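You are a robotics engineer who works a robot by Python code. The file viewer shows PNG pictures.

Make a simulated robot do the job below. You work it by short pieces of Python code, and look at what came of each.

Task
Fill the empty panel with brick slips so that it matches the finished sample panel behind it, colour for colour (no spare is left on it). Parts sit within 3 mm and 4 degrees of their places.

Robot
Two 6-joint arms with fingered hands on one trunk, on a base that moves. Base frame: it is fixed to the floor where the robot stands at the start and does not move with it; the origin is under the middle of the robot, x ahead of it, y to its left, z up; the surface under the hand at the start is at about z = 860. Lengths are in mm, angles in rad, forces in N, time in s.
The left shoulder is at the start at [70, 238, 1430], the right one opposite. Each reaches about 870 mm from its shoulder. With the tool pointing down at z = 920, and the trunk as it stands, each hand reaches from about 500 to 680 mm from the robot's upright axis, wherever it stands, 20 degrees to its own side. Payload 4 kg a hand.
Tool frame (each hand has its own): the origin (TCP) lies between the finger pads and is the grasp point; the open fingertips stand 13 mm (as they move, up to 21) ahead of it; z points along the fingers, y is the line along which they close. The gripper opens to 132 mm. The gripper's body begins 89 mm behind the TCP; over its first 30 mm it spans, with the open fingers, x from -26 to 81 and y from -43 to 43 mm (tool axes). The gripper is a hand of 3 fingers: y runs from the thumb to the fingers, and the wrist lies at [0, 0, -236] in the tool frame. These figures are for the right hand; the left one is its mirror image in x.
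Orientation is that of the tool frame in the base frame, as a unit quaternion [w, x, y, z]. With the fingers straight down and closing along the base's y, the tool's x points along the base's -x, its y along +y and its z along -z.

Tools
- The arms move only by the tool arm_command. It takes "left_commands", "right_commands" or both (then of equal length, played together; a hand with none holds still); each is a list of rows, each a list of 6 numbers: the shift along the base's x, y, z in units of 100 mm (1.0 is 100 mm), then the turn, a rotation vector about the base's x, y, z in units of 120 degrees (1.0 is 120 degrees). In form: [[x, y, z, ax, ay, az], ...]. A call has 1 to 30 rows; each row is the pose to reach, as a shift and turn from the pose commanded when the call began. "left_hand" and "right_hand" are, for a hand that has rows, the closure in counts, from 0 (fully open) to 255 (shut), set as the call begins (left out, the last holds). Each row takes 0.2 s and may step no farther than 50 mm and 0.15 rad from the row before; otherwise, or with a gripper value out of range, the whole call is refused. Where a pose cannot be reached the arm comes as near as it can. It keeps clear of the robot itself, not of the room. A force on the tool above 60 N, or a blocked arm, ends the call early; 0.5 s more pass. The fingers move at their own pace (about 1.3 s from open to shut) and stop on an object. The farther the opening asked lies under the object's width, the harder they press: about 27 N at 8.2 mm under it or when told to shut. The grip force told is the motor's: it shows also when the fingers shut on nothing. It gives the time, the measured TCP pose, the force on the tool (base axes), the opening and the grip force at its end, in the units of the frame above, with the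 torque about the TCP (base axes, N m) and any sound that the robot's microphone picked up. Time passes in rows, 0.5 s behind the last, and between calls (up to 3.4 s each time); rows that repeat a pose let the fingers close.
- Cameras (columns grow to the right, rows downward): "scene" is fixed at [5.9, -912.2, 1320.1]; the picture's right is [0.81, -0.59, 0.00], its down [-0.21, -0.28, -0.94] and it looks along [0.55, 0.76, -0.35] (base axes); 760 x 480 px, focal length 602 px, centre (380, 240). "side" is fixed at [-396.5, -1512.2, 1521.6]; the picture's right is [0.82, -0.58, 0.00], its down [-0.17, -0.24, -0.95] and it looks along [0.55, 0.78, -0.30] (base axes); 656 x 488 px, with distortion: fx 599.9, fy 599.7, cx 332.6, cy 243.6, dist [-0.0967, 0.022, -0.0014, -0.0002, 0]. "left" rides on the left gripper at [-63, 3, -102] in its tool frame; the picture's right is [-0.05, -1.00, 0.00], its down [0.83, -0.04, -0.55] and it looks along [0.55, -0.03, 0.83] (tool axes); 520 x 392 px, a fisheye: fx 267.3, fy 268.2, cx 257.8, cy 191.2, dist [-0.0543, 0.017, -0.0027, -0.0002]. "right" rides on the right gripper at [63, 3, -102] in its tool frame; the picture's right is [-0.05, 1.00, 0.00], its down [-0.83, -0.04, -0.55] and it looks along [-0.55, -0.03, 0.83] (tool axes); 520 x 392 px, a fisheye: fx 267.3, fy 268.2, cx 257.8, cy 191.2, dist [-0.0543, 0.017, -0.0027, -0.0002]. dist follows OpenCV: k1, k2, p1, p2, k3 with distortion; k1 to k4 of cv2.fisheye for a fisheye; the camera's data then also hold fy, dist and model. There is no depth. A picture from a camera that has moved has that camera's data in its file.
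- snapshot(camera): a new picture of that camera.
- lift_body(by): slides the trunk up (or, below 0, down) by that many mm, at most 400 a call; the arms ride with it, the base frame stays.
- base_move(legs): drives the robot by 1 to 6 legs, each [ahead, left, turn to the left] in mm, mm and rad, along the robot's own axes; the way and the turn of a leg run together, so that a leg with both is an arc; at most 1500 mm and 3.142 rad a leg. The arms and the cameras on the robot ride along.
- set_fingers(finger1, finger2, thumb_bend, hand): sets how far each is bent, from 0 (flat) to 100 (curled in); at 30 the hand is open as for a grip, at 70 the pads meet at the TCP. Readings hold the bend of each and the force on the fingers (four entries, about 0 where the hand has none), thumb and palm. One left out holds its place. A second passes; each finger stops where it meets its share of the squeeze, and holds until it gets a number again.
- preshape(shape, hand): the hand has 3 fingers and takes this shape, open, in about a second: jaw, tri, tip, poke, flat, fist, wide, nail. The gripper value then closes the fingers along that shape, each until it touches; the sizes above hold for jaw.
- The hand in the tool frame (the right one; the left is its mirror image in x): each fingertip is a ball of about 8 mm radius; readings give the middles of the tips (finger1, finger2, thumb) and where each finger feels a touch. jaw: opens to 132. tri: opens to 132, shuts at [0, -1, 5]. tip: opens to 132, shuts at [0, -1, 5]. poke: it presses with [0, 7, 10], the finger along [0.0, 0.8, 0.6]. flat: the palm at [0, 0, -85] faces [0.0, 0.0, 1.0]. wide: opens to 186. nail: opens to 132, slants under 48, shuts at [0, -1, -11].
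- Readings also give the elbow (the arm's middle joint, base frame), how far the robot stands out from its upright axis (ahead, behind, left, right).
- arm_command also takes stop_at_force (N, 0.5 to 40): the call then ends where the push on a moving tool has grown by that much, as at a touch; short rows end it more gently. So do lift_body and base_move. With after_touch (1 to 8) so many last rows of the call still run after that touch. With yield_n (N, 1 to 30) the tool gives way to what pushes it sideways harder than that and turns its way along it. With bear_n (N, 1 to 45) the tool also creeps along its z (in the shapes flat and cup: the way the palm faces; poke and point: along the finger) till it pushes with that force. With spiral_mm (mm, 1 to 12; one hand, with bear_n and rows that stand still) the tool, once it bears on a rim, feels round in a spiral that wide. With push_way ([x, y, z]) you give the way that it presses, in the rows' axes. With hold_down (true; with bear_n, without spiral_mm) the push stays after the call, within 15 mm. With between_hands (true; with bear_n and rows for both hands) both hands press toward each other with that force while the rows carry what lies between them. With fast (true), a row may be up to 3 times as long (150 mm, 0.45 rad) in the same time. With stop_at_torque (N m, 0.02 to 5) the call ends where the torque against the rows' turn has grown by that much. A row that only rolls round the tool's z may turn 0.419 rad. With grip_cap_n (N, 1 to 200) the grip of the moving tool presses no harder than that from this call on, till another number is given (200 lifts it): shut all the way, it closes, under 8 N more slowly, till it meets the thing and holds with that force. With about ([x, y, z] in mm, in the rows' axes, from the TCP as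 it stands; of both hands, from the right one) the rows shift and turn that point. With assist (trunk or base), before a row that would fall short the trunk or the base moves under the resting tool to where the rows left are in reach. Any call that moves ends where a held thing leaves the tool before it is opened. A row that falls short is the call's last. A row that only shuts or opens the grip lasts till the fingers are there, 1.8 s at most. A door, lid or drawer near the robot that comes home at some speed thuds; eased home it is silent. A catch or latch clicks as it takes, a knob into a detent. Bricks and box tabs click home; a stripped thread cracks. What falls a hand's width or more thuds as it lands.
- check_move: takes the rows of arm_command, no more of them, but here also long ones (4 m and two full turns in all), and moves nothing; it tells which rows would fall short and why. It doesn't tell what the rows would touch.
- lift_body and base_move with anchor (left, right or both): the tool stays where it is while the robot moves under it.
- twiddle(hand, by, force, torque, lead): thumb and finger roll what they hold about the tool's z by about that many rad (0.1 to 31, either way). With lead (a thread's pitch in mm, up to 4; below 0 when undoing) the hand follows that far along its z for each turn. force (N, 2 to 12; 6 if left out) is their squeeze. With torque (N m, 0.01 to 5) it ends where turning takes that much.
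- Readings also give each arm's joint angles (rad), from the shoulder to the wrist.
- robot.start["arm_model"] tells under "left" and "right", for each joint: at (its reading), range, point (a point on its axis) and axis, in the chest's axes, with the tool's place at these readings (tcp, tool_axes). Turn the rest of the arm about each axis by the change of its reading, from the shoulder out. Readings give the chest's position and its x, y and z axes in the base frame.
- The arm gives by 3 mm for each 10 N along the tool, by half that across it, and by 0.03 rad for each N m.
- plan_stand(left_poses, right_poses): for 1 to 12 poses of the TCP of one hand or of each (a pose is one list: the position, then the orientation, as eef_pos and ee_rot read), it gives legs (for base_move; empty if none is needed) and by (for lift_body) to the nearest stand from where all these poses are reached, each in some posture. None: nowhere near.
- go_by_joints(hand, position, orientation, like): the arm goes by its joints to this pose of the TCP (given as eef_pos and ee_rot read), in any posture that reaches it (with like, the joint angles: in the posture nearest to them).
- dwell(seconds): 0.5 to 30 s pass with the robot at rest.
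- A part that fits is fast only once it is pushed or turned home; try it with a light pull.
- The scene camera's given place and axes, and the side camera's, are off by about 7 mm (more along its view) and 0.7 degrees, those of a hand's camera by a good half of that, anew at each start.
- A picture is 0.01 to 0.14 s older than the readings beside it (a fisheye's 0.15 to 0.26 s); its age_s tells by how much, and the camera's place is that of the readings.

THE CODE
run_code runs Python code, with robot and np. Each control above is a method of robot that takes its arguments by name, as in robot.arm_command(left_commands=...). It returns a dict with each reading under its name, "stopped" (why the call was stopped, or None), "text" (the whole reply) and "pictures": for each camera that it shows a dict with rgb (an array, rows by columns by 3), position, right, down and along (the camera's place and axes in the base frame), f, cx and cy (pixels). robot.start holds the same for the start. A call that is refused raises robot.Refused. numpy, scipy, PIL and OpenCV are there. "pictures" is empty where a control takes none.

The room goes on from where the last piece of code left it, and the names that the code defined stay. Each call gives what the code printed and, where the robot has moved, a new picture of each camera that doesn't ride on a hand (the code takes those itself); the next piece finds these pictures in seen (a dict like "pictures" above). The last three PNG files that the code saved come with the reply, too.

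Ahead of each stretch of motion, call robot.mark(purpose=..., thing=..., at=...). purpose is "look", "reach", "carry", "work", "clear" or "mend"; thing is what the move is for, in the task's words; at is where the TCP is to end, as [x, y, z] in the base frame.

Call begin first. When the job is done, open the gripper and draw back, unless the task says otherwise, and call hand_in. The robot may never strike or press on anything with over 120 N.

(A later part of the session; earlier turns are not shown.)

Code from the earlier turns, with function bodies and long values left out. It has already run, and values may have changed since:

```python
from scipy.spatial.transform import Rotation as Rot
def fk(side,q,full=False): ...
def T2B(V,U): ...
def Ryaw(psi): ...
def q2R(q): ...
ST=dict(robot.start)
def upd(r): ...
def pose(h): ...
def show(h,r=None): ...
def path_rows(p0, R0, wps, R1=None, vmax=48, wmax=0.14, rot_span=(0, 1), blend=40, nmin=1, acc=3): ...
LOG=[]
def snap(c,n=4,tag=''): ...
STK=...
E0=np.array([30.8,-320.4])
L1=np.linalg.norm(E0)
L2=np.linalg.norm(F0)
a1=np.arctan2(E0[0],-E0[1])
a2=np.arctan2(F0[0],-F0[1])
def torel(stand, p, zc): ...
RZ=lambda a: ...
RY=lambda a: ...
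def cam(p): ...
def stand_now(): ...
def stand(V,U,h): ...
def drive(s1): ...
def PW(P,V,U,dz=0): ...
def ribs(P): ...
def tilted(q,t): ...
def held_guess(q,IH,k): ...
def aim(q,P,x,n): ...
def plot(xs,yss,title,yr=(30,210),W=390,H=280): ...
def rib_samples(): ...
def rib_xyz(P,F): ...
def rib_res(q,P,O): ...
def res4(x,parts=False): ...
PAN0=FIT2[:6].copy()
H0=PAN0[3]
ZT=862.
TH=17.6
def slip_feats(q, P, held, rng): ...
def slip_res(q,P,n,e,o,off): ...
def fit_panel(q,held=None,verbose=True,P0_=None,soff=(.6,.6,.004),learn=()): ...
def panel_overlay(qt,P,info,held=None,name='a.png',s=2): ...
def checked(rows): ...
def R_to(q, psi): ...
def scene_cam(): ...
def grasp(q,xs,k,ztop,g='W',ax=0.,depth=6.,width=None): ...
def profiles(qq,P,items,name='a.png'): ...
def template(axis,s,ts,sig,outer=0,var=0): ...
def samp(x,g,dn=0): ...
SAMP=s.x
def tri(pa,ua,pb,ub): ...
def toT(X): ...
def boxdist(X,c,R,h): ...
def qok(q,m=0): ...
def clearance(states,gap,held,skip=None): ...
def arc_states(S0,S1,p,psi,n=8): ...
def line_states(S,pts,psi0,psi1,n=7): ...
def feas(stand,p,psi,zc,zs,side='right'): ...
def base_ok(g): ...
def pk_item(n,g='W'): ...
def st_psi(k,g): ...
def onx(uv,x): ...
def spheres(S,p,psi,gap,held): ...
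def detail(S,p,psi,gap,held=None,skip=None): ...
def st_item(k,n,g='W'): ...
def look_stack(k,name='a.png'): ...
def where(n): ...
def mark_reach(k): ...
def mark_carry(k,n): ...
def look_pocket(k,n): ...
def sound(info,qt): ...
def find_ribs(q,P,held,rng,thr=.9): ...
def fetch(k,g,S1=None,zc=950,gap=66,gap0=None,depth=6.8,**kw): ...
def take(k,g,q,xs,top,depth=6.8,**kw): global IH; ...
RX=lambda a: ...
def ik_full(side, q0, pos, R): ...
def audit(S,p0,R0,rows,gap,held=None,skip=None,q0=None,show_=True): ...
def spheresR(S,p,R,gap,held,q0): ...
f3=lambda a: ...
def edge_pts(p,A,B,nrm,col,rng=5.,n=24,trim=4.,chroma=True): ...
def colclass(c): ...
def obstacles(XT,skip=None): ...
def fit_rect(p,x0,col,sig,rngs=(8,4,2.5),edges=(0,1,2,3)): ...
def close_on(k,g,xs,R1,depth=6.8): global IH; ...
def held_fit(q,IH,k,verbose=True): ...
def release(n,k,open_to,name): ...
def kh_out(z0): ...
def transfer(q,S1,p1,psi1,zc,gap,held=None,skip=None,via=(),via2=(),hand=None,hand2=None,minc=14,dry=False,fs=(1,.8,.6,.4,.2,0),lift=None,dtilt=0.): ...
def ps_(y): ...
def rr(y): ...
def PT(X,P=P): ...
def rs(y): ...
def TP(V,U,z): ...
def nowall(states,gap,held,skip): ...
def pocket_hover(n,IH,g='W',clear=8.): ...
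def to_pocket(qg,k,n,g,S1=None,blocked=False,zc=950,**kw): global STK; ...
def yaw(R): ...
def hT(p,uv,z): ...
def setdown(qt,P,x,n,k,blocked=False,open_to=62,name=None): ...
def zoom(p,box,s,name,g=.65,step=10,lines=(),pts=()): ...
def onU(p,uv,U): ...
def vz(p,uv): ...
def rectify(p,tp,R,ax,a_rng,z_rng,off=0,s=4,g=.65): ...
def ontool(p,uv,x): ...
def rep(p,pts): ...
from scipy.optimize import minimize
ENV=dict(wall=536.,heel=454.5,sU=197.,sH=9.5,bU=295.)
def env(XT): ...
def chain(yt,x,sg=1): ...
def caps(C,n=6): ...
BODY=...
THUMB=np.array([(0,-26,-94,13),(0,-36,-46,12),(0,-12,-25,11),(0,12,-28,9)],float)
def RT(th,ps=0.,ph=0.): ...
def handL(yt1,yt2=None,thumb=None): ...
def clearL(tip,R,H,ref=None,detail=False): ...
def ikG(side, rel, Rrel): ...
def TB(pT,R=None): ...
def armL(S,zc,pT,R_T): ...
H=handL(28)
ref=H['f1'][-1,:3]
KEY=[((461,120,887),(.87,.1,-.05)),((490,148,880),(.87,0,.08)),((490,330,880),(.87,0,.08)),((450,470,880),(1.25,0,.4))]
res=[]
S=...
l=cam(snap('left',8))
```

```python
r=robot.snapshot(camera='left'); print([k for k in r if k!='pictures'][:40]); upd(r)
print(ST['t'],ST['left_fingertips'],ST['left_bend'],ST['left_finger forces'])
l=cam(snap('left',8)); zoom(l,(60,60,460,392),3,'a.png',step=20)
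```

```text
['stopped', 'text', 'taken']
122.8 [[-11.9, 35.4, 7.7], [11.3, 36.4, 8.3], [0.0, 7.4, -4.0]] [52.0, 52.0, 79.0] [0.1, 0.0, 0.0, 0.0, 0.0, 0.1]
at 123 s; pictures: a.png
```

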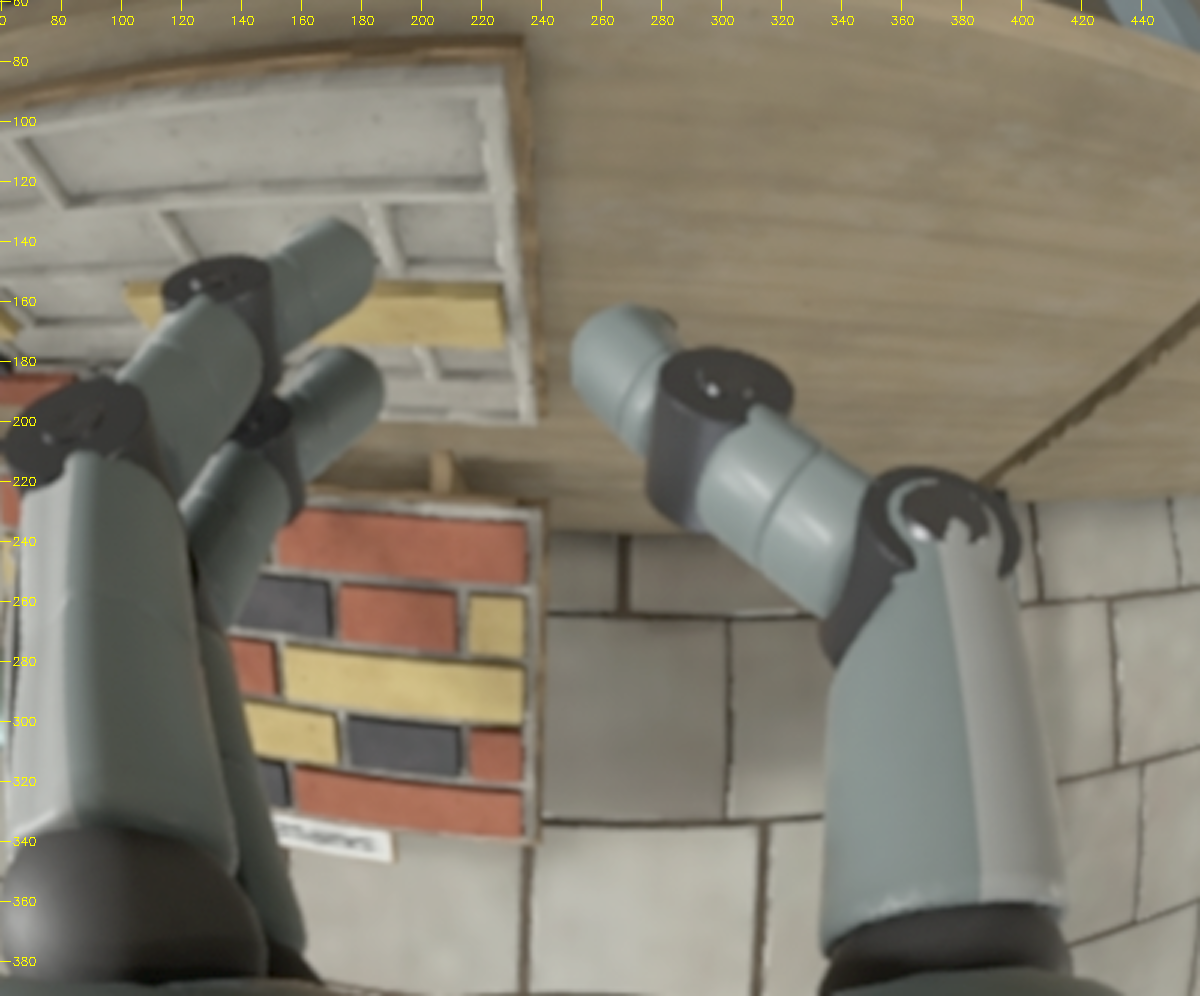

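```python
HR=np.array([(0,0,-112,46),(0,0,-165,33),(68,3,-118,20),(0,0,-236,45),(0,45,0,20),(0,-45,0,16),(0,55,-48,20),(0,-55,-48,14)],float)
def whole(side,S,zc,rel,Rrel,Hs):
    q=ikG(side,np.array(rel,float)[None],Rrel[None])[0]
    if not np.isfinite(q).all(): return None,None
    J=fk(side,q,True)[2]; f=np.linspace(0,1,9)[:-1]
    X=np.r_[rel+Hs[:,:3]@Rrel.T,J[2]+f[:,None]*(J[4]-J[2]),J[1]+f[:,None]*(J[2]-J[1])]; r=np.r_[Hs[:,3],np.interp(f,[0,.12,.3,.5,.7,.8,1],[72,58,50,40,36,38,38]),np.full(8,60)]
    XT=toT(X@RZ(S[2]).T+[S[0],S[1],zc]); D=env(XT); D['table']=boxdist(XT,np.array([160,0,812.]),np.eye(3),np.array([362,1500,50])); D.update({k:v for k,v in obstacles(XT).items() if k in STK})
    return q,{k:round(float((d-r).min()),1) for k,d in D.items()}
def qfine(q): return q[0]>-.6 and q[1]>-.12-.12*max(0,q[0]-.2) and q[1]<1.6 and .45<q[3]<2.36 and abs(q[4])<2.5 and -1.96<q[5]<-.3 and abs(q[6])<2.9
S0=stand_now(); SL=stand(-235,300,-.5); pR,RR=pose('right'); relR=torel(S0,pR,1428)[0]; RrR=RZ(-S0[2])@RR; print(relR)
mids=[a[0] for a in arc_states(S0,SL,np.zeros(3),0,n=9)]; print(np.array([np.r_[toT(np.r_[m[:2],0])[0,:2],m[2]-H0] for m in mids]).round(2))
res=[]
for x_ in range(200,660,40):
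  for y_ in range(-700,-200,50):
    for z_ in range(-500,-150,40):
      for t in (0,.3,.6,.9):
        rel=np.array([x_,y_,z_],float); Rr=RY(-t)@RrR
        q=ikG('right',rel[None],Rr[None])[0]
        if not(np.isfinite(q).all() and qfine(q)): continue
        q,c=whole('right',SL,1200,rel,Rr,HR)
        if min(c.values())<25: continue
        res.append((np.linalg.norm(rel-relR)+120*t,x_,y_,z_,t,q.round(2),min(c.values())))
res.sort(key=lambda r:r[0]); print(len(res))
for r_ in res[:14]: print(r_, min(min(whole('right',m,1430,np.array(r_[1:4],float),RY(-r_[4])@RrR,HR)[1].values()) for m in mids))
```

```text
[ 432.46 -232.25 -534.9 ]
[[-346.16 -173.02    0.81]
 [-368.07 -111.57    0.65]
 [-379.67  -47.37    0.48]
 [-380.64   17.86    0.32]
 [-370.96   82.38    0.16]
 [-350.89  144.45   -0.01]
 [-320.97  202.43   -0.17]
 [-281.99  254.74   -0.34]
 [-235.    300.     -0.5 ]]
197
(np.float64(352.19301206451945), 400, -450, -260, 0, array([ 0.1 ,  1.31,  0.  ,  1.99,  1.37, -1.77, -1.93]), 30.1) 53.9
(np.float64(380.90197867086823), 640, -250, -260, 0.3, array([ 0.76,  0.03,  0.  ,  1.5 ,  0.03, -1.96, -2.34]), 27.6) 17.7
(np.float64(384.22899128915134), 400, -450, -220, 0, array([ 0.21,  1.32,  0.  ,  1.99,  1.43, -1.87, -1.92]), 70.1) 70.7
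(np.float64(395.948358121631), 480, -400, -220, 0.3, array([ 0.37,  0.94,  0.  ,  2.05,  1.02, -1.91, -1.94]), 60.9) 58.2
(np.float64(407.50261290404615), 640, -450, -260, 0, array([ 1.13,  0.38,  0.  ,  0.75,  0.17, -1.91, -2.63]), 58.1) -20.5
(np.float64(409.1651452080024), 560, -450, -260, 0.3, array([ 0.54,  0.71,  0.  ,  1.64,  0.72, -1.87, -2.29]), 27.2) -26.5
(np.float64(411.5402323088115), 480, -350, -220, 0.6, array([ 0.09,  1.16,  0.  ,  2.34,  0.94, -1.46, -1.65]), 52.4) 97.2
(np.float64(419.40559339060644), 520, -350, -220, 0.6, array([ 0.27,  0.79,  0.  ,  2.2 ,  0.75, -1.71, -1.9 ]), 52.4) 72.2
(np.float64(420.23029046715425), 440, -550, -260, 0, array([ 0.33,  1.14,  0.  ,  1.59,  1.14, -1.91, -2.32]), 53.1) -27.1
(np.float64(421.7953753903669), 480, -450, -220, 0.3, array([ 0.27,  1.18,  0.  ,  1.95,  1.2 , -1.69, -1.98]), 60.9) 25.3
(np.float64(422.67987125105225), 480, -500, -260, 0.3, array([ 0.05,  1.38,  0.  ,  1.83,  1.32, -1.38, -2.08]), 30.2) -24.3
(np.float64(424.6583365384913), 600, -450, -260, 0.3, array([ 0.68,  0.59,  0.  ,  1.47,  0.57, -1.86, -2.4 ]), 39.2) -29.5
(np.float64(428.6216289911958), 440, -400, -180, 0.3, array([ 0.25,  1.38,  0.  ,  2.17,  1.39, -1.64, -1.75]), 100.9) 100.0
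(np.float64(428.7354690314484), 520, -450, -220, 0.3, array([ 0.48,  0.89,  0.  ,  1.81,  0.94, -1.9 , -2.15]), 61.0) 0.3
at 123 s; pictures: none, as the robot has not moved
```

```python
ZL=1200
Rpre=RT(.87,0,.25); ppre=np.array([415,400,960.])-Rpre@ref
pB,RB=TB(ppre,Rpre); relL=torel(SL,pB,ZL)[0]; RrL=RZ(-SL[2])@RB; print(relL)
HLs=np.vstack(list(handL(30).values()))
print(whole('left',SL,ZL,relL,RrL,HLs))
for m in mids: print(sorted(whole('left',m,1430,relL,RrL,HLs)[1].items(),key=lambda a:a[1])[:2])
def fromrel(S,zc,rel): return np.r_[S[:2]+RZ(S[2])[:2,:2]@(np.array(rel[:2])+[4,0]),rel[2]+zc+2]
pL0,RL0=pose('left'); pL1=fromrel(S0,1428,relL); RL1=RZ(S0[2])@RrL
pR1=fromrel(S0,1428,[400,-450,-230])
print(pL0,pL1,np.linalg.norm(Rot.from_matrix(RL1@RL0.T).as_rotvec()),toT(pR1))
def both_rows(fL,fR):
    a,b=fL(1),fR(1); n=max(len(a),len(b)); return fL(n),fR(n)
rl,rr_=both_rows(lambda n:path_rows(pL0,RL0,[pL1],RL1,nmin=n),lambda n:path_rows(pR,RR,[pR+[0,0,70],pR1],None,blend=[45],nmin=n)); print(len(rl),len(rr_))
def along(side,S,zc,p0,R0,rows,Hs):
    out={}; qs=[]
    for rw in rows:
        p=p0+rw[:3]*100; R=Rot.from_rotvec(rw[3:]*np.radians(120)).as_matrix()@R0
        q,c=whole(side,S,zc,torel(S,p,zc)[0],RZ(-S[2])@R,Hs)
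        if q is None: print('no IK'); continue
        qs.append(q)
        for k,v in c.items(): out[k]=min(out.get(k,999),v)
    qs=np.array(qs); print(side,{k:v for k,v in out.items() if v<40},'q',qs.min(0).round(2),qs.max(0).round(2),'step',np.abs(np.diff(qs,axis=0)).max().round(2) if len(qs)>1 else 0); return out
along('left',S0,1428,pL0,RL0,rl,HLs); along('right',S0,1428,pR,RR,rr_[2:],HR)
print(robot.check_move(left_commands=rl.tolist(),right_commands=rr_.tolist())['text'])
```

```text
[ 510.48  425.58 -256.23]
(array([-0.11,  1.44, -0.  ,  1.72,  1.94, -0.96, -0.85]), {'sample': 125.6, 'sign': 345.4, 'wall': 92.9, 'post': 75.6, 'table': 81.7, 'support': 185.9, 'panel': 264.0, 'YL': 870.9, 'KL': 736.2, 'RH': 756.6, 'KH': 672.8, 'YH': 896.0, 'RQ': 980.8, 'YQ': 1042.7})
[('table', 327.6), ('panel', 357.6)]
[('table', 314.6), ('panel', 365.6)]
[('table', 311.7), ('panel', 381.7)]
[('table', 311.7), ('panel', 389.7)]
[('table', 311.7), ('post', 363.3)]
[('post', 280.5), ('sample', 303.4)]
[('post', 215.9), ('sample', 232.0)]
[('post', 140.5), ('sample', 161.4)]
[('post', 75.6), ('wall', 92.9)]
[ 133.6  378.3 1031.5] [  62.56  547.57 1173.77] 1.5941206777711716 [[ 258.33 -190.42 1200.  ]]
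13 13
left {} q [-0.26  0.82 -0.    1.72  1.05 -1.2  -1.94] [-0.11  1.46 -0.    2.13  1.94 -0.86 -0.85] step 0.11
right {} q [ 0.1   0.01  0.    1.84  0.01 -2.16 -2.34] [ 0.21  1.33  0.    2.05  1.42 -1.83 -1.9 ] step 0.18
right hand would fall short: row 4, 5, 6, 7, 8, 9, 10, 11, 12, 13 (row 4: joint 5 at its end (1 is at the shoulder); short by 10.0 mm and 0.0 rad; another posture of the arm reaches the last pose; with assist the robot looks for a place from which the rows are in reach)
left fingertips at the last pose, as now bent (base frame): [[97.0, 540.0, 1191.0], [94.0, 564.0, 1191.0], [66.0, 549.0, 1181.0]]
right fingertips at the last pose, as now bent (base frame): [[654.0, -87.0, 1195.0], [651.0, -64.0, 1195.0], [731.0, -66.0, 1196.0]]
at 123 s; pictures: scene, side
```

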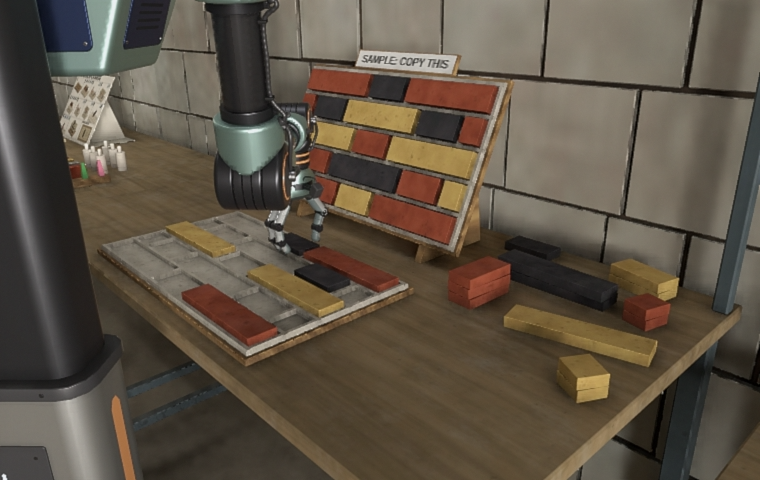

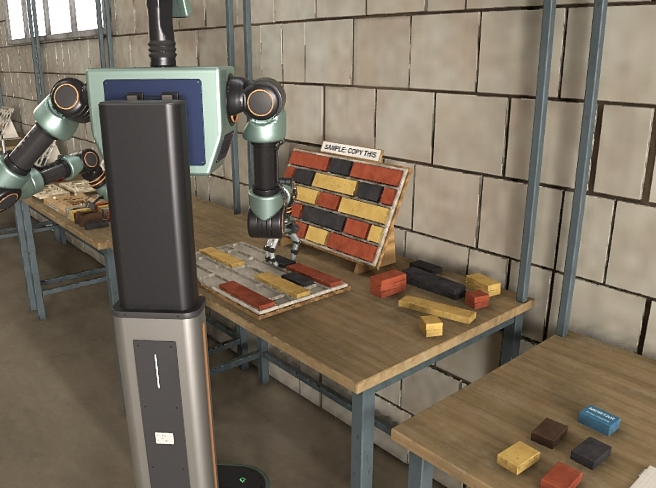

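```python
for mid,end,t in [((370,-380,-450),(400,-450,-230),0),((350,-400,-420),(385,-455,-230),0),((360,-370,-430),(400,-440,-225),.15)]:
    pR1=fromrel(S0,1428,end); pm=fromrel(S0,1428,mid); RR1=RZ(S0[2])@RY(-t)@RrR
    rl,rr_=both_rows(lambda n:path_rows(pL0,RL0,[pL1],RL1,nmin=n),lambda n:path_rows(pR,RR,[pR+[0,0,50],pm,pR1],RR1,blend=[30,80],nmin=n,rot_span=(.15,1))); print(len(rl),len(rr_))
    along('right',S0,1428,pR,RR,rr_[2:],HR); print(sorted(whole('right',SL,ZL,np.array(end,float),RY(-t)@RrR,HR)[1].items(),key=lambda a:a[1])[:2])
    print(robot.check_move(left_commands=rl.tolist(),right_commands=rr_.tolist())['text'].split('\n')[0])
```

```text
13 13
right {} q [-0.09  0.1   0.    1.85  0.11 -1.91 -2.31] [ 0.18  1.33  0.    2.05  1.42 -1.74 -1.89] step 0.19
[('panel', 60.1), ('table', 88.1)]
every row is in reach
13 13
no IK
no IK
no IK
no IK
no IK
right {} q [-0.21  0.09 -0.    1.87  0.1  -1.94 -2.31] [ 0.05  1.17 -0.    2.1   1.12 -1.58 -1.86] step 0.27
Traceback (most recent call last):
  File "code103", line 4, in <module>
    along('right',S0,1428,pR,RR,rr_[2:],HR); print(sorted(whole('right',SL,ZL,np.array(end,float),RY(-t)@RrR,HR)[1].items(),key=lambda a:a[1])[:2])
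                                                          ^^^^^^^^^^^^^^^^^^^^^^^^^^^^^^^^^^^^^^^^^^^^^^^^^^^^^^^^^^^^^^^
AttributeError: 'NoneType' object has no attribute 'items'
at 123 s; pictures: scene, side
```

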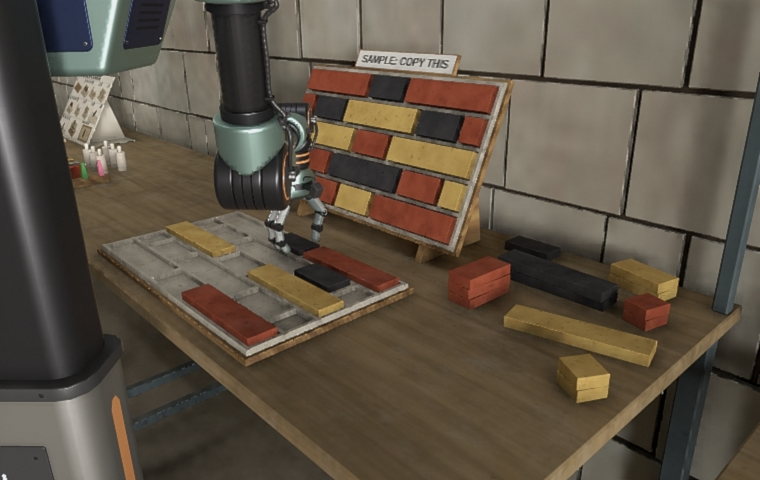

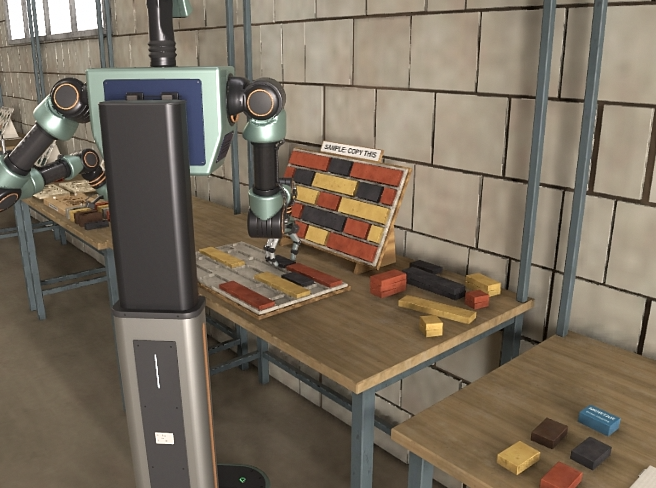

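```python
Rpre=RT(.95,0,.25); ppre=np.array([425,375,950.])-Rpre@ref
pB,RB=TB(ppre,Rpre); relL=torel(SL,pB,ZL)[0]; RrL=RZ(-SL[2])@RB; w=whole('left',SL,ZL,relL,RrL,HLs); print(w[0],sorted(w[1].items(),key=lambda a:a[1])[:3])
assert w[0][1]<1.33
pL1=fromrel(S0,1428,relL); RL1=RZ(S0[2])@RrL
pR1=fromrel(S0,1428,(410,-445,-230)); pm=fromrel(S0,1428,(372,-380,-450))
print(sorted(whole('right',SL,ZL,np.array((410,-445,-230.)),RrR,HR)[1].items(),key=lambda a:a[1])[:2])
rl,rr_=both_rows(lambda n:path_rows(pL0,RL0,[pL1],RL1,nmin=n),lambda n:path_rows(pR,RR,[pR+[0,0,50],pm,pR1],None,blend=[30,80],nmin=n))
along('left',S0,1428,pL0,RL0,rl,HLs); along('right',S0,1428,pR,RR,rr_[2:],HR)
t=robot.check_move(left_commands=rl.tolist(),right_commands=rr_.tolist())['text']; assert 'every row' in t,t
r=upd(robot.arm_command(left_commands=rl.tolist(),right_commands=rr_.tolist())); show('left'); show('right')
print(ST['left_fingertips'],ST['left_bend'],ST['left_finger forces'],ST['left_shape'])
l=cam(snap('left',8)); zoom(l,(60,60,460,392),3,'a.png',step=20)
```

```text
[ 0.21  1.07  0.    1.7   1.49 -1.36 -0.7 ] [('table', 76.1), ('wall', 82.4), ('post', 97.5)]
[('panel', 60.1), ('table', 88.1)]
left {} q [-0.25  0.81  0.    1.7   1.04 -1.36 -1.94] [ 0.21  1.11  0.    2.13  1.5  -1.14 -0.7 ] step 0.12
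right {} q [-0.07  0.1   0.    1.85  0.11 -1.99 -2.31] [ 0.28  1.17  0.    2.04  1.3  -1.8  -1.92] step 0.19
left t 126.0 pos [  89.3  554.3 1167.7] yaw 0.101 tilt [579.7   53.14] F [0.3, -0.1, 0.2] T [0.0, -0.01, -0.04] gap 27.7 grip 0.1 q [0.197, 1.1, 0.0, 1.702, 1.52, -1.342, -0.688] stop None
right t 126.0 pos [ 693.7  -61.7 1200.2] yaw 3.258 tilt [1.17 4.32] F [0.4, -0.3, -0.1] T [0.01, -0.02, 0.0] gap 62.2 grip 0.0 q [0.297, 1.145, 0.0, 1.97, 1.29, -2.002, -1.946] stop None
[[-11.9, 29.1, 4.6], [11.4, 29.4, 4.2], [-0.8, 27.7, -35.8]] [57.0, 57.0, 100.0] [0.0, 0.0, 0.1, 0.1, 0.1, 0.0] fingers
at 126 s; pictures: scene, side, a.png
```

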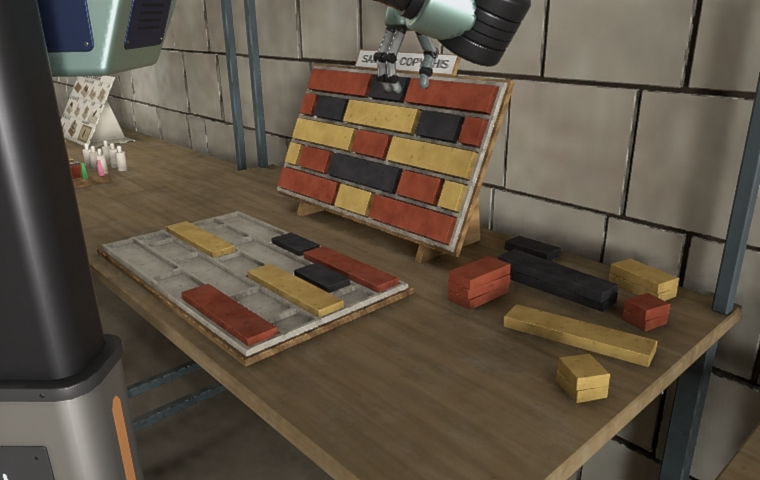

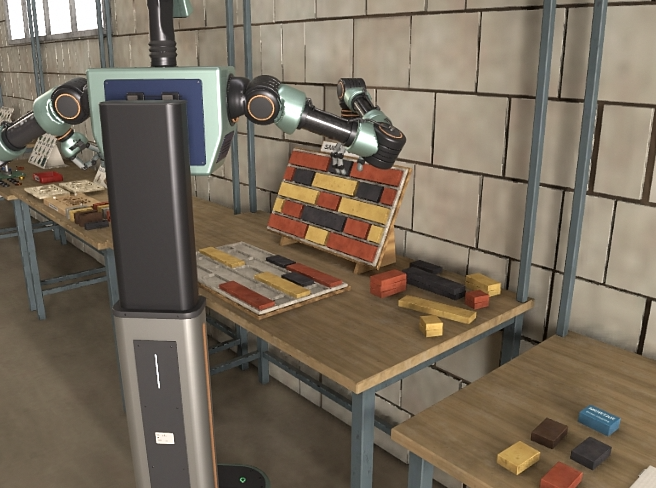

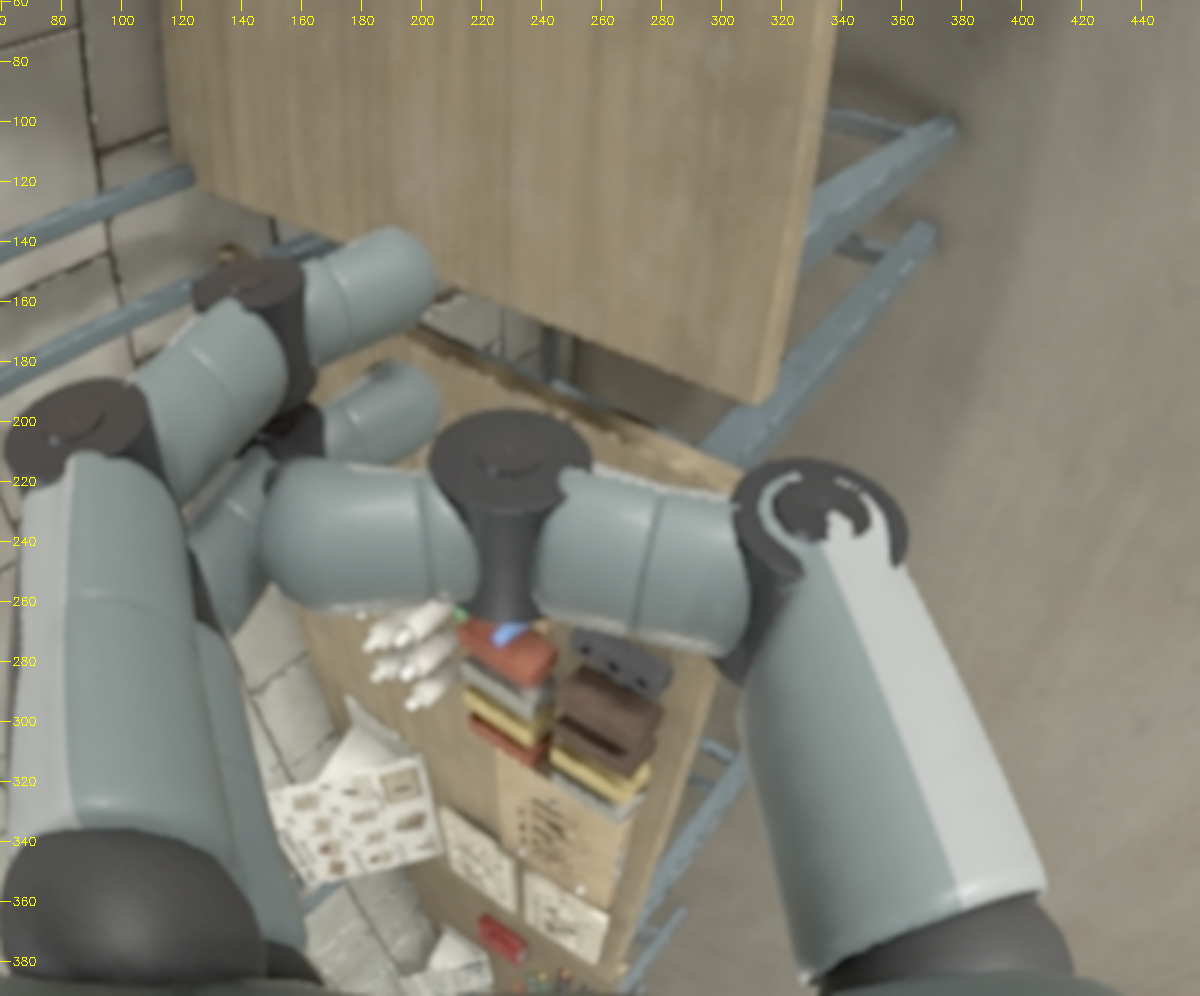

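```python
print(ontool(l,(333,231),-12),ontool(l,(230,213),-11),ontool(l,(86,203),-23.5),ontool(l,(143,154),-22.5))
print('leg foot',hT(l,(376,102),0),'neighbour',hT(l,(368,136),0),'table corner',hT(l,(311,194),ZT),'post',hT(l,(122,118),ZT))
THUMB=np.array([(0,-26,-94,13),(0,*ontool(l,(333,231),-12)[1:],12),(0,*ontool(l,(230,213),-11)[1:],11),(0,27.7,-35.8,9)],float); print(THUMB)
def chain(yt,x,sg=1):
    return np.array([(x,sg*26,-94,12.5),(x,sg*(48+(yt-29)*.3),-49,11.5),(x,sg*(41+(yt-29)*.72),-18,10),(x,sg*yt,4.5,8)],float)
H=handL(29); ref=H['f1'][-1,:3]; HLs=np.vstack(list(H.values()))
def total(S,zc,tip,a,det=False):
    R=RT(*a); c=clearL(tip,R,H); q,ca=armL(S,zc,np.array(tip)-R@ref,R)
    if q is None: return np.array([-50.])
    if det: return q.round(2),clearL(tip,R,H,detail=True),{k:v for k,v in ca.items() if v<40}
    return np.r_[c,list(ca.values())]
for zc in (1200,1240,1280):
  for s in [(-232,300,-.5),(-222,310,-.4)]:
    S=stand(*s); tip=(461,118,887)
    o=minimize(lambda v:np.log(np.exp(-total(S,zc,tip,v)/1.).sum()),(.75,.1,-.04),method='Nelder-Mead'); print(zc,s,o.x.round(2),*total(S,zc,tip,o.x,True))
```

```text
[-12.  -25.5 -42.9] [-11.    5.6 -35. ] [-23.5  45.1 -50.9] [-22.5  39.1 -19. ]
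leg foot [-131.4  652.7    0. ] neighbour [-126.5  828.5    0. ] table corner [-192.4  693.1  862. ] post [490.1 681.5 862. ]
[[  0.  -26.  -94.   13. ]
 [  0.  -25.5 -42.9  12. ]
 [  0.    5.6 -35.   11. ]
 [  0.   27.7 -35.8   9. ]]
1200 (-232, 300, -0.5) [ 0.79  0.15 -0.06] [ 0.81  0.21  0.    0.94  0.88 -1.49 -1.37] {'body/support': 7.1, 'wrist/wall': 7.9, 'f1/support': 8.9, 'thumb/table': 10.1, 'f1/table': 17.0, 'body/wall': 17.4, 'f2/table': 19.6} {'sample': 22.5, 'wall': 37.2}
1200 (-222, 310, -0.4) [ 0.79  0.15 -0.06] [ 0.9   0.06  0.    0.8   0.78 -1.46 -1.42] {'body/support': 7.1, 'wrist/wall': 7.9, 'f1/support': 8.9, 'thumb/table': 10.1, 'f1/table': 17.0, 'body/wall': 17.4, 'f2/table': 19.6} {'sample': 20.6, 'wall': 37.7}
1240 (-232, 300, -0.5) [ 0.79  0.15 -0.06] [ 0.8   0.2   0.    0.83  0.89 -1.41 -1.45] {'body/support': 7.1, 'wrist/wall': 7.9, 'f1/support': 8.9, 'thumb/table': 10.1, 'f1/table': 17.0, 'body/wall': 17.4, 'f2/table': 19.6} {'sample': 20.2, 'wall': 37.4}
1240 (-222, 310, -0.4) [ 0.79  0.15 -0.06] [ 0.91  0.06  0.    0.66  0.79 -1.36 -1.51] {'body/support': 7.1, 'wrist/wall': 7.9, 'f1/support': 8.9, 'thumb/table': 10.1, 'f1/table': 17.0, 'body/wall': 17.4, 'f2/table': 19.6} {'sample': 18.8, 'wall': 37.6}
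1280 (-232, 300, -0.5) [ 0.79  0.15 -0.06] [ 0.82  0.19  0.    0.67  0.9  -1.32 -1.56] {'body/support': 7.1, 'wrist/wall': 7.9, 'f1/support': 8.9, 'thumb/table': 10.1, 'f1/table': 17.0, 'body/wall': 17.5, 'f2/table': 19.6} {'sample': 16.7, 'wall': 37.3}
1280 (-222, 310, -0.4) [ 0.79  0.15 -0.06] [ 0.98  0.05  0.    0.39  0.83 -1.23 -1.66] {'body/support': 7.1, 'wrist/wall': 7.9, 'f1/support': 8.9, 'thumb/table': 10.1, 'f1/table': 17.0, 'body/wall': 17.4, 'f2/table': 19.6} {'sample': 14.8, 'wall': 36.8}
at 126 s; pictures: none, as the robot has not moved
```

```python
SL=stand(-233,298,-.5)
pl,Rl=pose('left'); S0=stand_now(); relL=torel(S0,pl,1428)[0]; RrL=RZ(-S0[2])@Rl; pr,Rr_=pose('right'); relR=torel(S0,pr,1428)[0]
for m in [a[0] for a in arc_states(S0,SL,np.zeros(3),0,n=7)]: print(sorted(whole('left',m,1428,relL,RrL,HLs)[1].items(),key=lambda a:a[1])[:1],sorted(whole('right',m,1428,relR,RZ(-S0[2])@Rr_,HR)[1].items(),key=lambda a:a[1])[:1])
r=drive(SL); print(r['text'][-300:]); assert ST['stopped'] is None
print(toT(np.r_[stand_now()[:2],0]),stand_now()[2]-H0)
r=upd(robot.lift_body(by=-188)); show('left'); show('right'); print(ST['chest position'],toT(np.array(ST['left_eef_pos'])))
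l=cam(snap('left',8)); zoom(l,(0,0,520,392),2,'a.png',step=20)
```

```text
[('table', 312.3)] [('sample', 63.0)]
[('table', 308.9)] [('sample', 103.1)]
[('table', 308.9)] [('sample', 153.7)]
[('table', 308.9)] [('sample', 213.6)]
[('post', 245.7)] [('sample', 279.4)]
[('sample', 155.3)] [('panel', 288.1)]
[('sample', 70.0)] [('panel', 288.1)]
drive [198.55 481.7   -1.31] aim [150.26 360.91  -0.39] got [150.7, 357.2, -0.384] t 129.8 stop None
 [80.0, -182.8, 1313.3]
trunk travel left (down, up): [-875.0, 65.0]
robot x, y, heading: [150.7, 357.2, -0.384]
stands out: [576.0, 270.0, 596.0, 606.0]
chest position: [155.3, 357.6, 1428.6]
chest axes: [[0.9273, -0.3742, -0.0016], [0.3742, 0.9273, 0.0006], [0.0012, -0.0011, 1.0]]
cut short: leg 1
[[-232.96  294.26    0.  ]] -0.49256762577482716
left t 132.6 pos [799.8 542.  979.4] yaw -1.199 tilt [ 210.61 -543.32] F [-0.1, 0.0, -0.2] T [-0.02, 0.0, 0.02] gap 27.7 grip 0.1 q [0.197, 1.1, 0.0, 1.702, 1.52, -1.34, -0.691] stop None
right t 132.6 pos [ 374.4 -208.2 1013.5] yaw 1.963 tilt [ 4.7  -3.14] F [0.5, -0.7, -1.0] T [0.0, 0.0, -0.02] gap 62.2 grip 0.0 q [0.293, 1.15, 0.0, 1.97, 1.292, -1.997, -1.948] stop None
[153.8, 358.5, 1242.7] [[432.34 407.64 979.4 ]]
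at 133 s; pictures: scene, side, a.png
```

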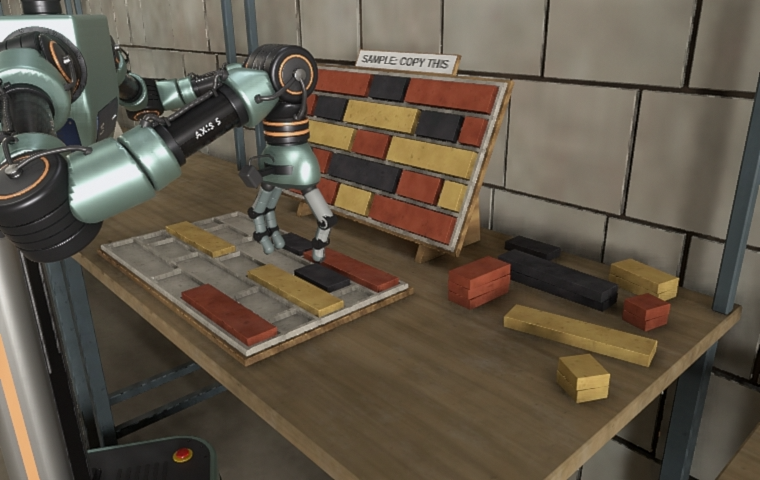

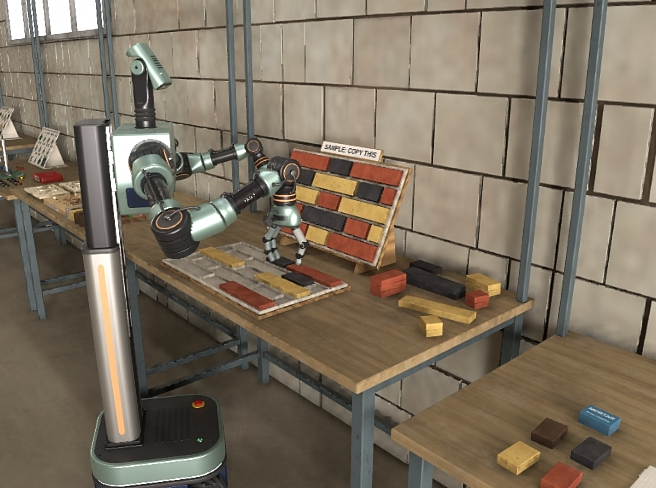

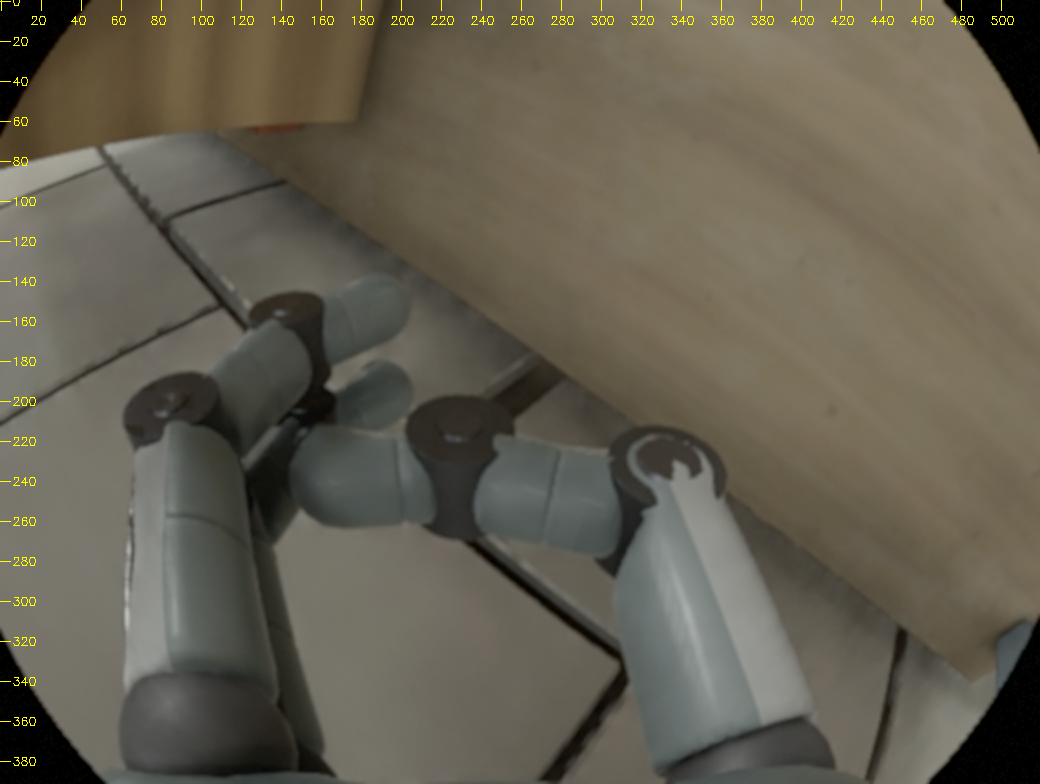

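```python
print(ST.get('cut short'))
def armL_(rows,**kw):
    r=upd(robot.arm_command(left_commands=np.array(rows).tolist(),**kw)); show('left')
    extra=[l for l in r['text'].split('\n') if not l.startswith(('t:','left','right','trunk','robot x','stands','chest'))]
    if extra: print('TEXT',extra)
    print('tips',ST['left_fingertips'],'ff',ST['left_finger forces'],'f1 at',tipsT()[0].round(1),'f2',tipsT()[1].round(1))
    return r
def curL(n=6): return cam(snap('left',n))
def tipsT():
    q=curL(1); return toT(q['tp']+np.array(ST['left_fingertips'])@q['tR'].T)
def poseT(q): return toT(q['tp'])[0],RZ(-H0)@q['tR']
def rowsL(q,seq):
    # seq: list of (front fingertip in table coordinates, tool rotation in table axes) -> rows from the present pose
    out=[]
    for tip,R in seq:
        p,RB=TB(np.array(tip)-R@ref,R); out.append(np.r_[(p-q['tp'])/100,Rot.from_matrix(RB@q['tR'].T).as_rotvec()/np.radians(120)])
    return np.array(out)
def checkL(q,rows):
    S=stand_now(); zc=ST['chest position'][2]; best={}; qs=[]
    for rw in rows:
        p=q['tp']+rw[:3]*100; R=RZ(-H0)@Rot.from_rotvec(rw[3:]*np.radians(120)).as_matrix()@q['tR']; pT=toT(p)[0]
        d=clearL(pT+R@ref,R,H,detail=True); qq,ca=armL(S,zc,pT,R); d.update({'arm/'+k:v for k,v in ca.items() if v<25}); qs.append(qq)
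        for k,v in d.items(): best[k]=min(v,best.get(k,99))
    print('clear',dict(sorted(best.items(),key=lambda a:a[1])),'q',np.min(qs,0).round(2),np.max(qs,0).round(2))
    t=robot.check_move(left_commands=np.array(rows).tolist())['text']; assert 'every row' in t,t
    return best
q=curL(); R1=RT(.83,0.05,.03); p1,RB1=TB(np.array([478,315,912.])-R1@ref,R1)
rows=path_rows(q['tp'],q['tR'],[p1],RB1,nmin=5); c=checkL(q,rows); assert min(c.values())>6
armL_(rows); l=curL(10); zoom(l,(0,0,520,392),2,'a.png',step=20); zoom(l,(80,40,240,170),7,'b.png',step=10)
```

```text
leg 1
clear {'wrist/wall': 10.1, 'body/wall': 15.9} q [ 0.25  0.62  0.    1.1   1.23 -1.53 -1.32] [ 0.57  1.01  0.    1.63  1.48 -1.39 -0.79]
left t 134.7 pos [866.1 483.  895.4] yaw -1.494 tilt [  90.49 -666.17] F [-0.6, -0.4, -0.1] T [0.05, 0.03, 0.01] gap 27.7 grip 0.0 q [0.559, 0.625, 0.0, 1.133, 1.237, -1.538, -1.295] stop None
tips [[-11.9, 29.1, 4.6], [11.4, 29.4, 4.2], [-0.8, 27.7, -35.8]] ff [0.1, 0.0, 0.0, 0.0, 0.1, 0.0] f1 at [479.4 316.6 911.1] f2 [502.7 316.5 912.3]
at 135 s; pictures: scene, side, a.png, b.png
```

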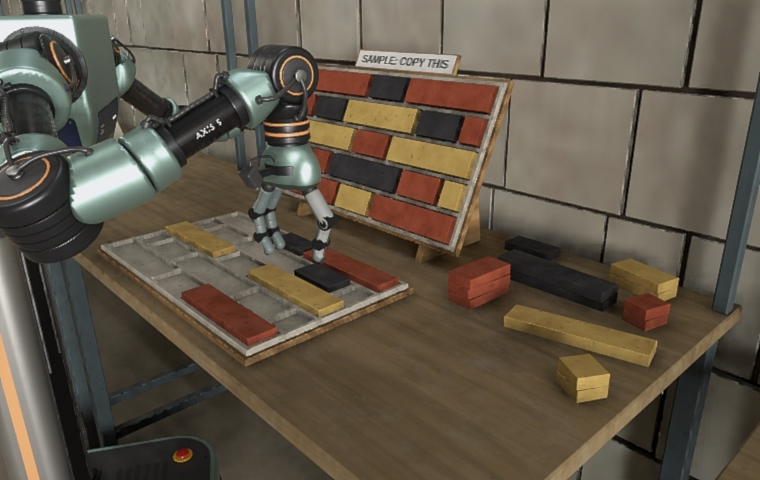

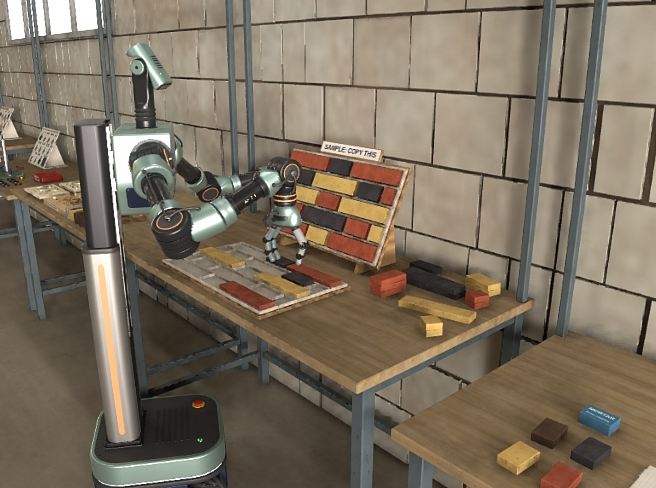

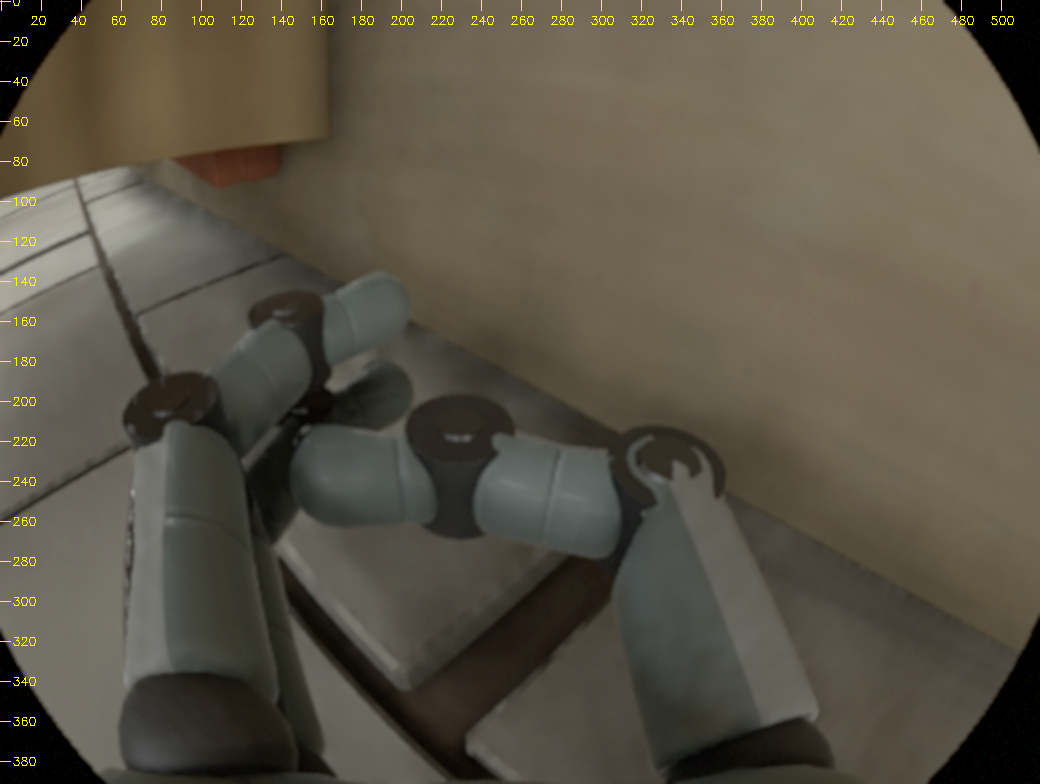

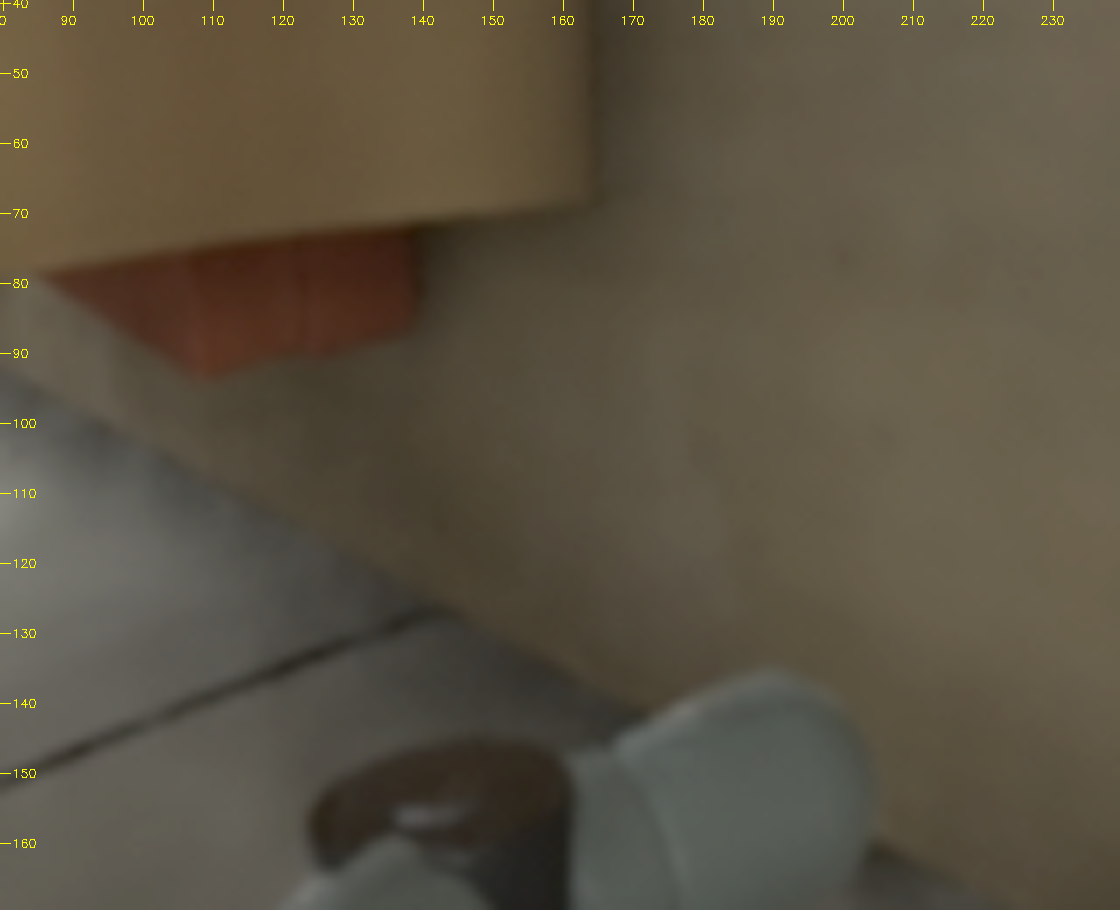

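```python
lA=l
print('cam',toT(l['position']))
for nm,uv,z in [('heel',(164.7,68.3),ZT),('support base',(163.5,5),ZT),('T top corner',(109,94),ZT+2*TH),('T top end edge',(106,77),ZT+2*TH),('T back edge',(86,79),ZT+2*TH),('B top corner',(124.5,91),ZT+TH),('B bottom corner',(140,86.5),ZT),('B bottom end edge',(139,73),ZT),('table edge',(80,92),ZT),('table edge',(143,126),ZT),('table edge',(205,160),ZT),('table edge',(300,211),ZT),('table edge',(490,318),ZT)]:
    print(nm,hT(l,uv,z))
for uv in [(164.7,68.3),(120,73.5),(85,78.3),(40,88),(2,98.5)]: print(onU(l,uv,206))
for uv in [(38,92),(52,130),(72,180)]: o,s=vz(l,uv); print('wall joint: V at z=958.5',o[0]+(958.5-o[1])/s)
```

```text
cam [[427.12 408.54 968.  ]]
heel [455.4 213.4 862. ]
support base [400.9 213.2 862. ]
T top corner [474.7 161.9 897.2]
T top end edge [458.1 158.4 897.2]
T back edge [465.3  58.9 897.2]
B top corner [476.9 158.5 879.6]
B bottom corner [476.8 158.  862. ]
B bottom end edge [462.5 158.3 862. ]
table edge [ 519.5 -207.2  862. ]
table edge [521.  153.9 862. ]
table edge [521.8 264.1 862. ]
table edge [521.5 350.3 862. ]
table edge [523.4 481.  862. ]
[456.5 206.  858. ]
[452.4 206.  898.7]
[448.5 206.  927.7]
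[444.2 206.  963.6]
[440.3 206.  994.3]
wall joint: V at z=958.5 505.6747700357555
wall joint: V at z=958.5 495.1484494610347
wall joint: V at z=958.5 506.3293369493574
at 135 s; pictures: none, as the robot has not moved
```

```python
print([(p['id'],p['tag'],toT(p['tp'])[0].round(0).tolist()) for p in LOG if p['cam']=='left' and 'tp' in p])
```

```text
[(2, 'start', [256.0, 121.0, 1004.0]), (4, 'look', [157.0, 486.0, 1090.0]), (8, 'park', [28.0, 177.0, 1031.0]), (13, 'park2', [29.0, 177.0, 1032.0]), (39, 'park far', [-355.0, 167.0, 1032.0]), (40, 'park far', [-355.0, 167.0, 1032.0]), (53, 'park 3L', [-466.0, 272.0, 1030.0]), (71, '', [-220.0, 256.0, 1031.0]), (85, '', [-248.0, 317.0, 1031.0]), (86, '', [-248.0, 317.0, 1032.0]), (87, '', [-248.0, 317.0, 1032.0]), (88, '', [-273.0, 497.0, 1168.0]), (89, '', [432.0, 408.0, 979.0]), (90, '', [432.0, 408.0, 979.0]), (91, '', [492.0, 342.0, 895.0]), (92, '', [492.0, 342.0, 895.0]), (93, '', [492.0, 342.0, 895.0])]
at 135 s; pictures: none, as the robot has not moved
```

```python
l89=cam(LOG[89]); zoom(l89,(90,20,230,110),8,'a.png',step=10)
print('cam',toT(l89['position']),'heel',hT(l89,(178,60),ZT),hT(l89,(190,2),ZT),'edge',hT(l89,(110,68),ZT),hT(l89,(200,130),ZT),hT(l89,(310,207),ZT),hT(l89,(470,332),ZT))
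print('heel by two views',toT(tri(l89,(178,60),lA,(164.7,68.3))))
l85=cam(LOG[85]); P_,qt_,info_=fit_panel(l85,None); 
zoom(l85,(100,60,300,260),5,'b.png',lines=[PW(PAN0,*np.array([a,b]).T) for a,b in ribs(PAN0)]+[[TB((274.5,188,862)),TB((274.5,206,862)),TB((454,206,862))],[TB((283,-293,899)),TB((283,293,899))],[TB((521,0,862)),TB((521,690,862))],[TB((-195,0,862)),TB((-195,690,862))]])
```

```text
cam [[ 357.35  446.66 1060.88]] heel [451.7 209.3 862. ] [379.  209.1 862. ] edge [517.6  17.1 862. ] [520.2 267.2 862. ] [519.3 419.4 862. ] [523.2 660.6 862. ]
heel by two views [[457.16 196.94 852.39]]
panel dV,dU [ 2.89 -0.83] dz 0.31 dyaw -0.0030 tilt [0.03 0.16] sd [1.62 0.75 1.35] ribs 8 4 slip pts 0 med [0.66]
at 135 s; pictures: a.png, b.png
```

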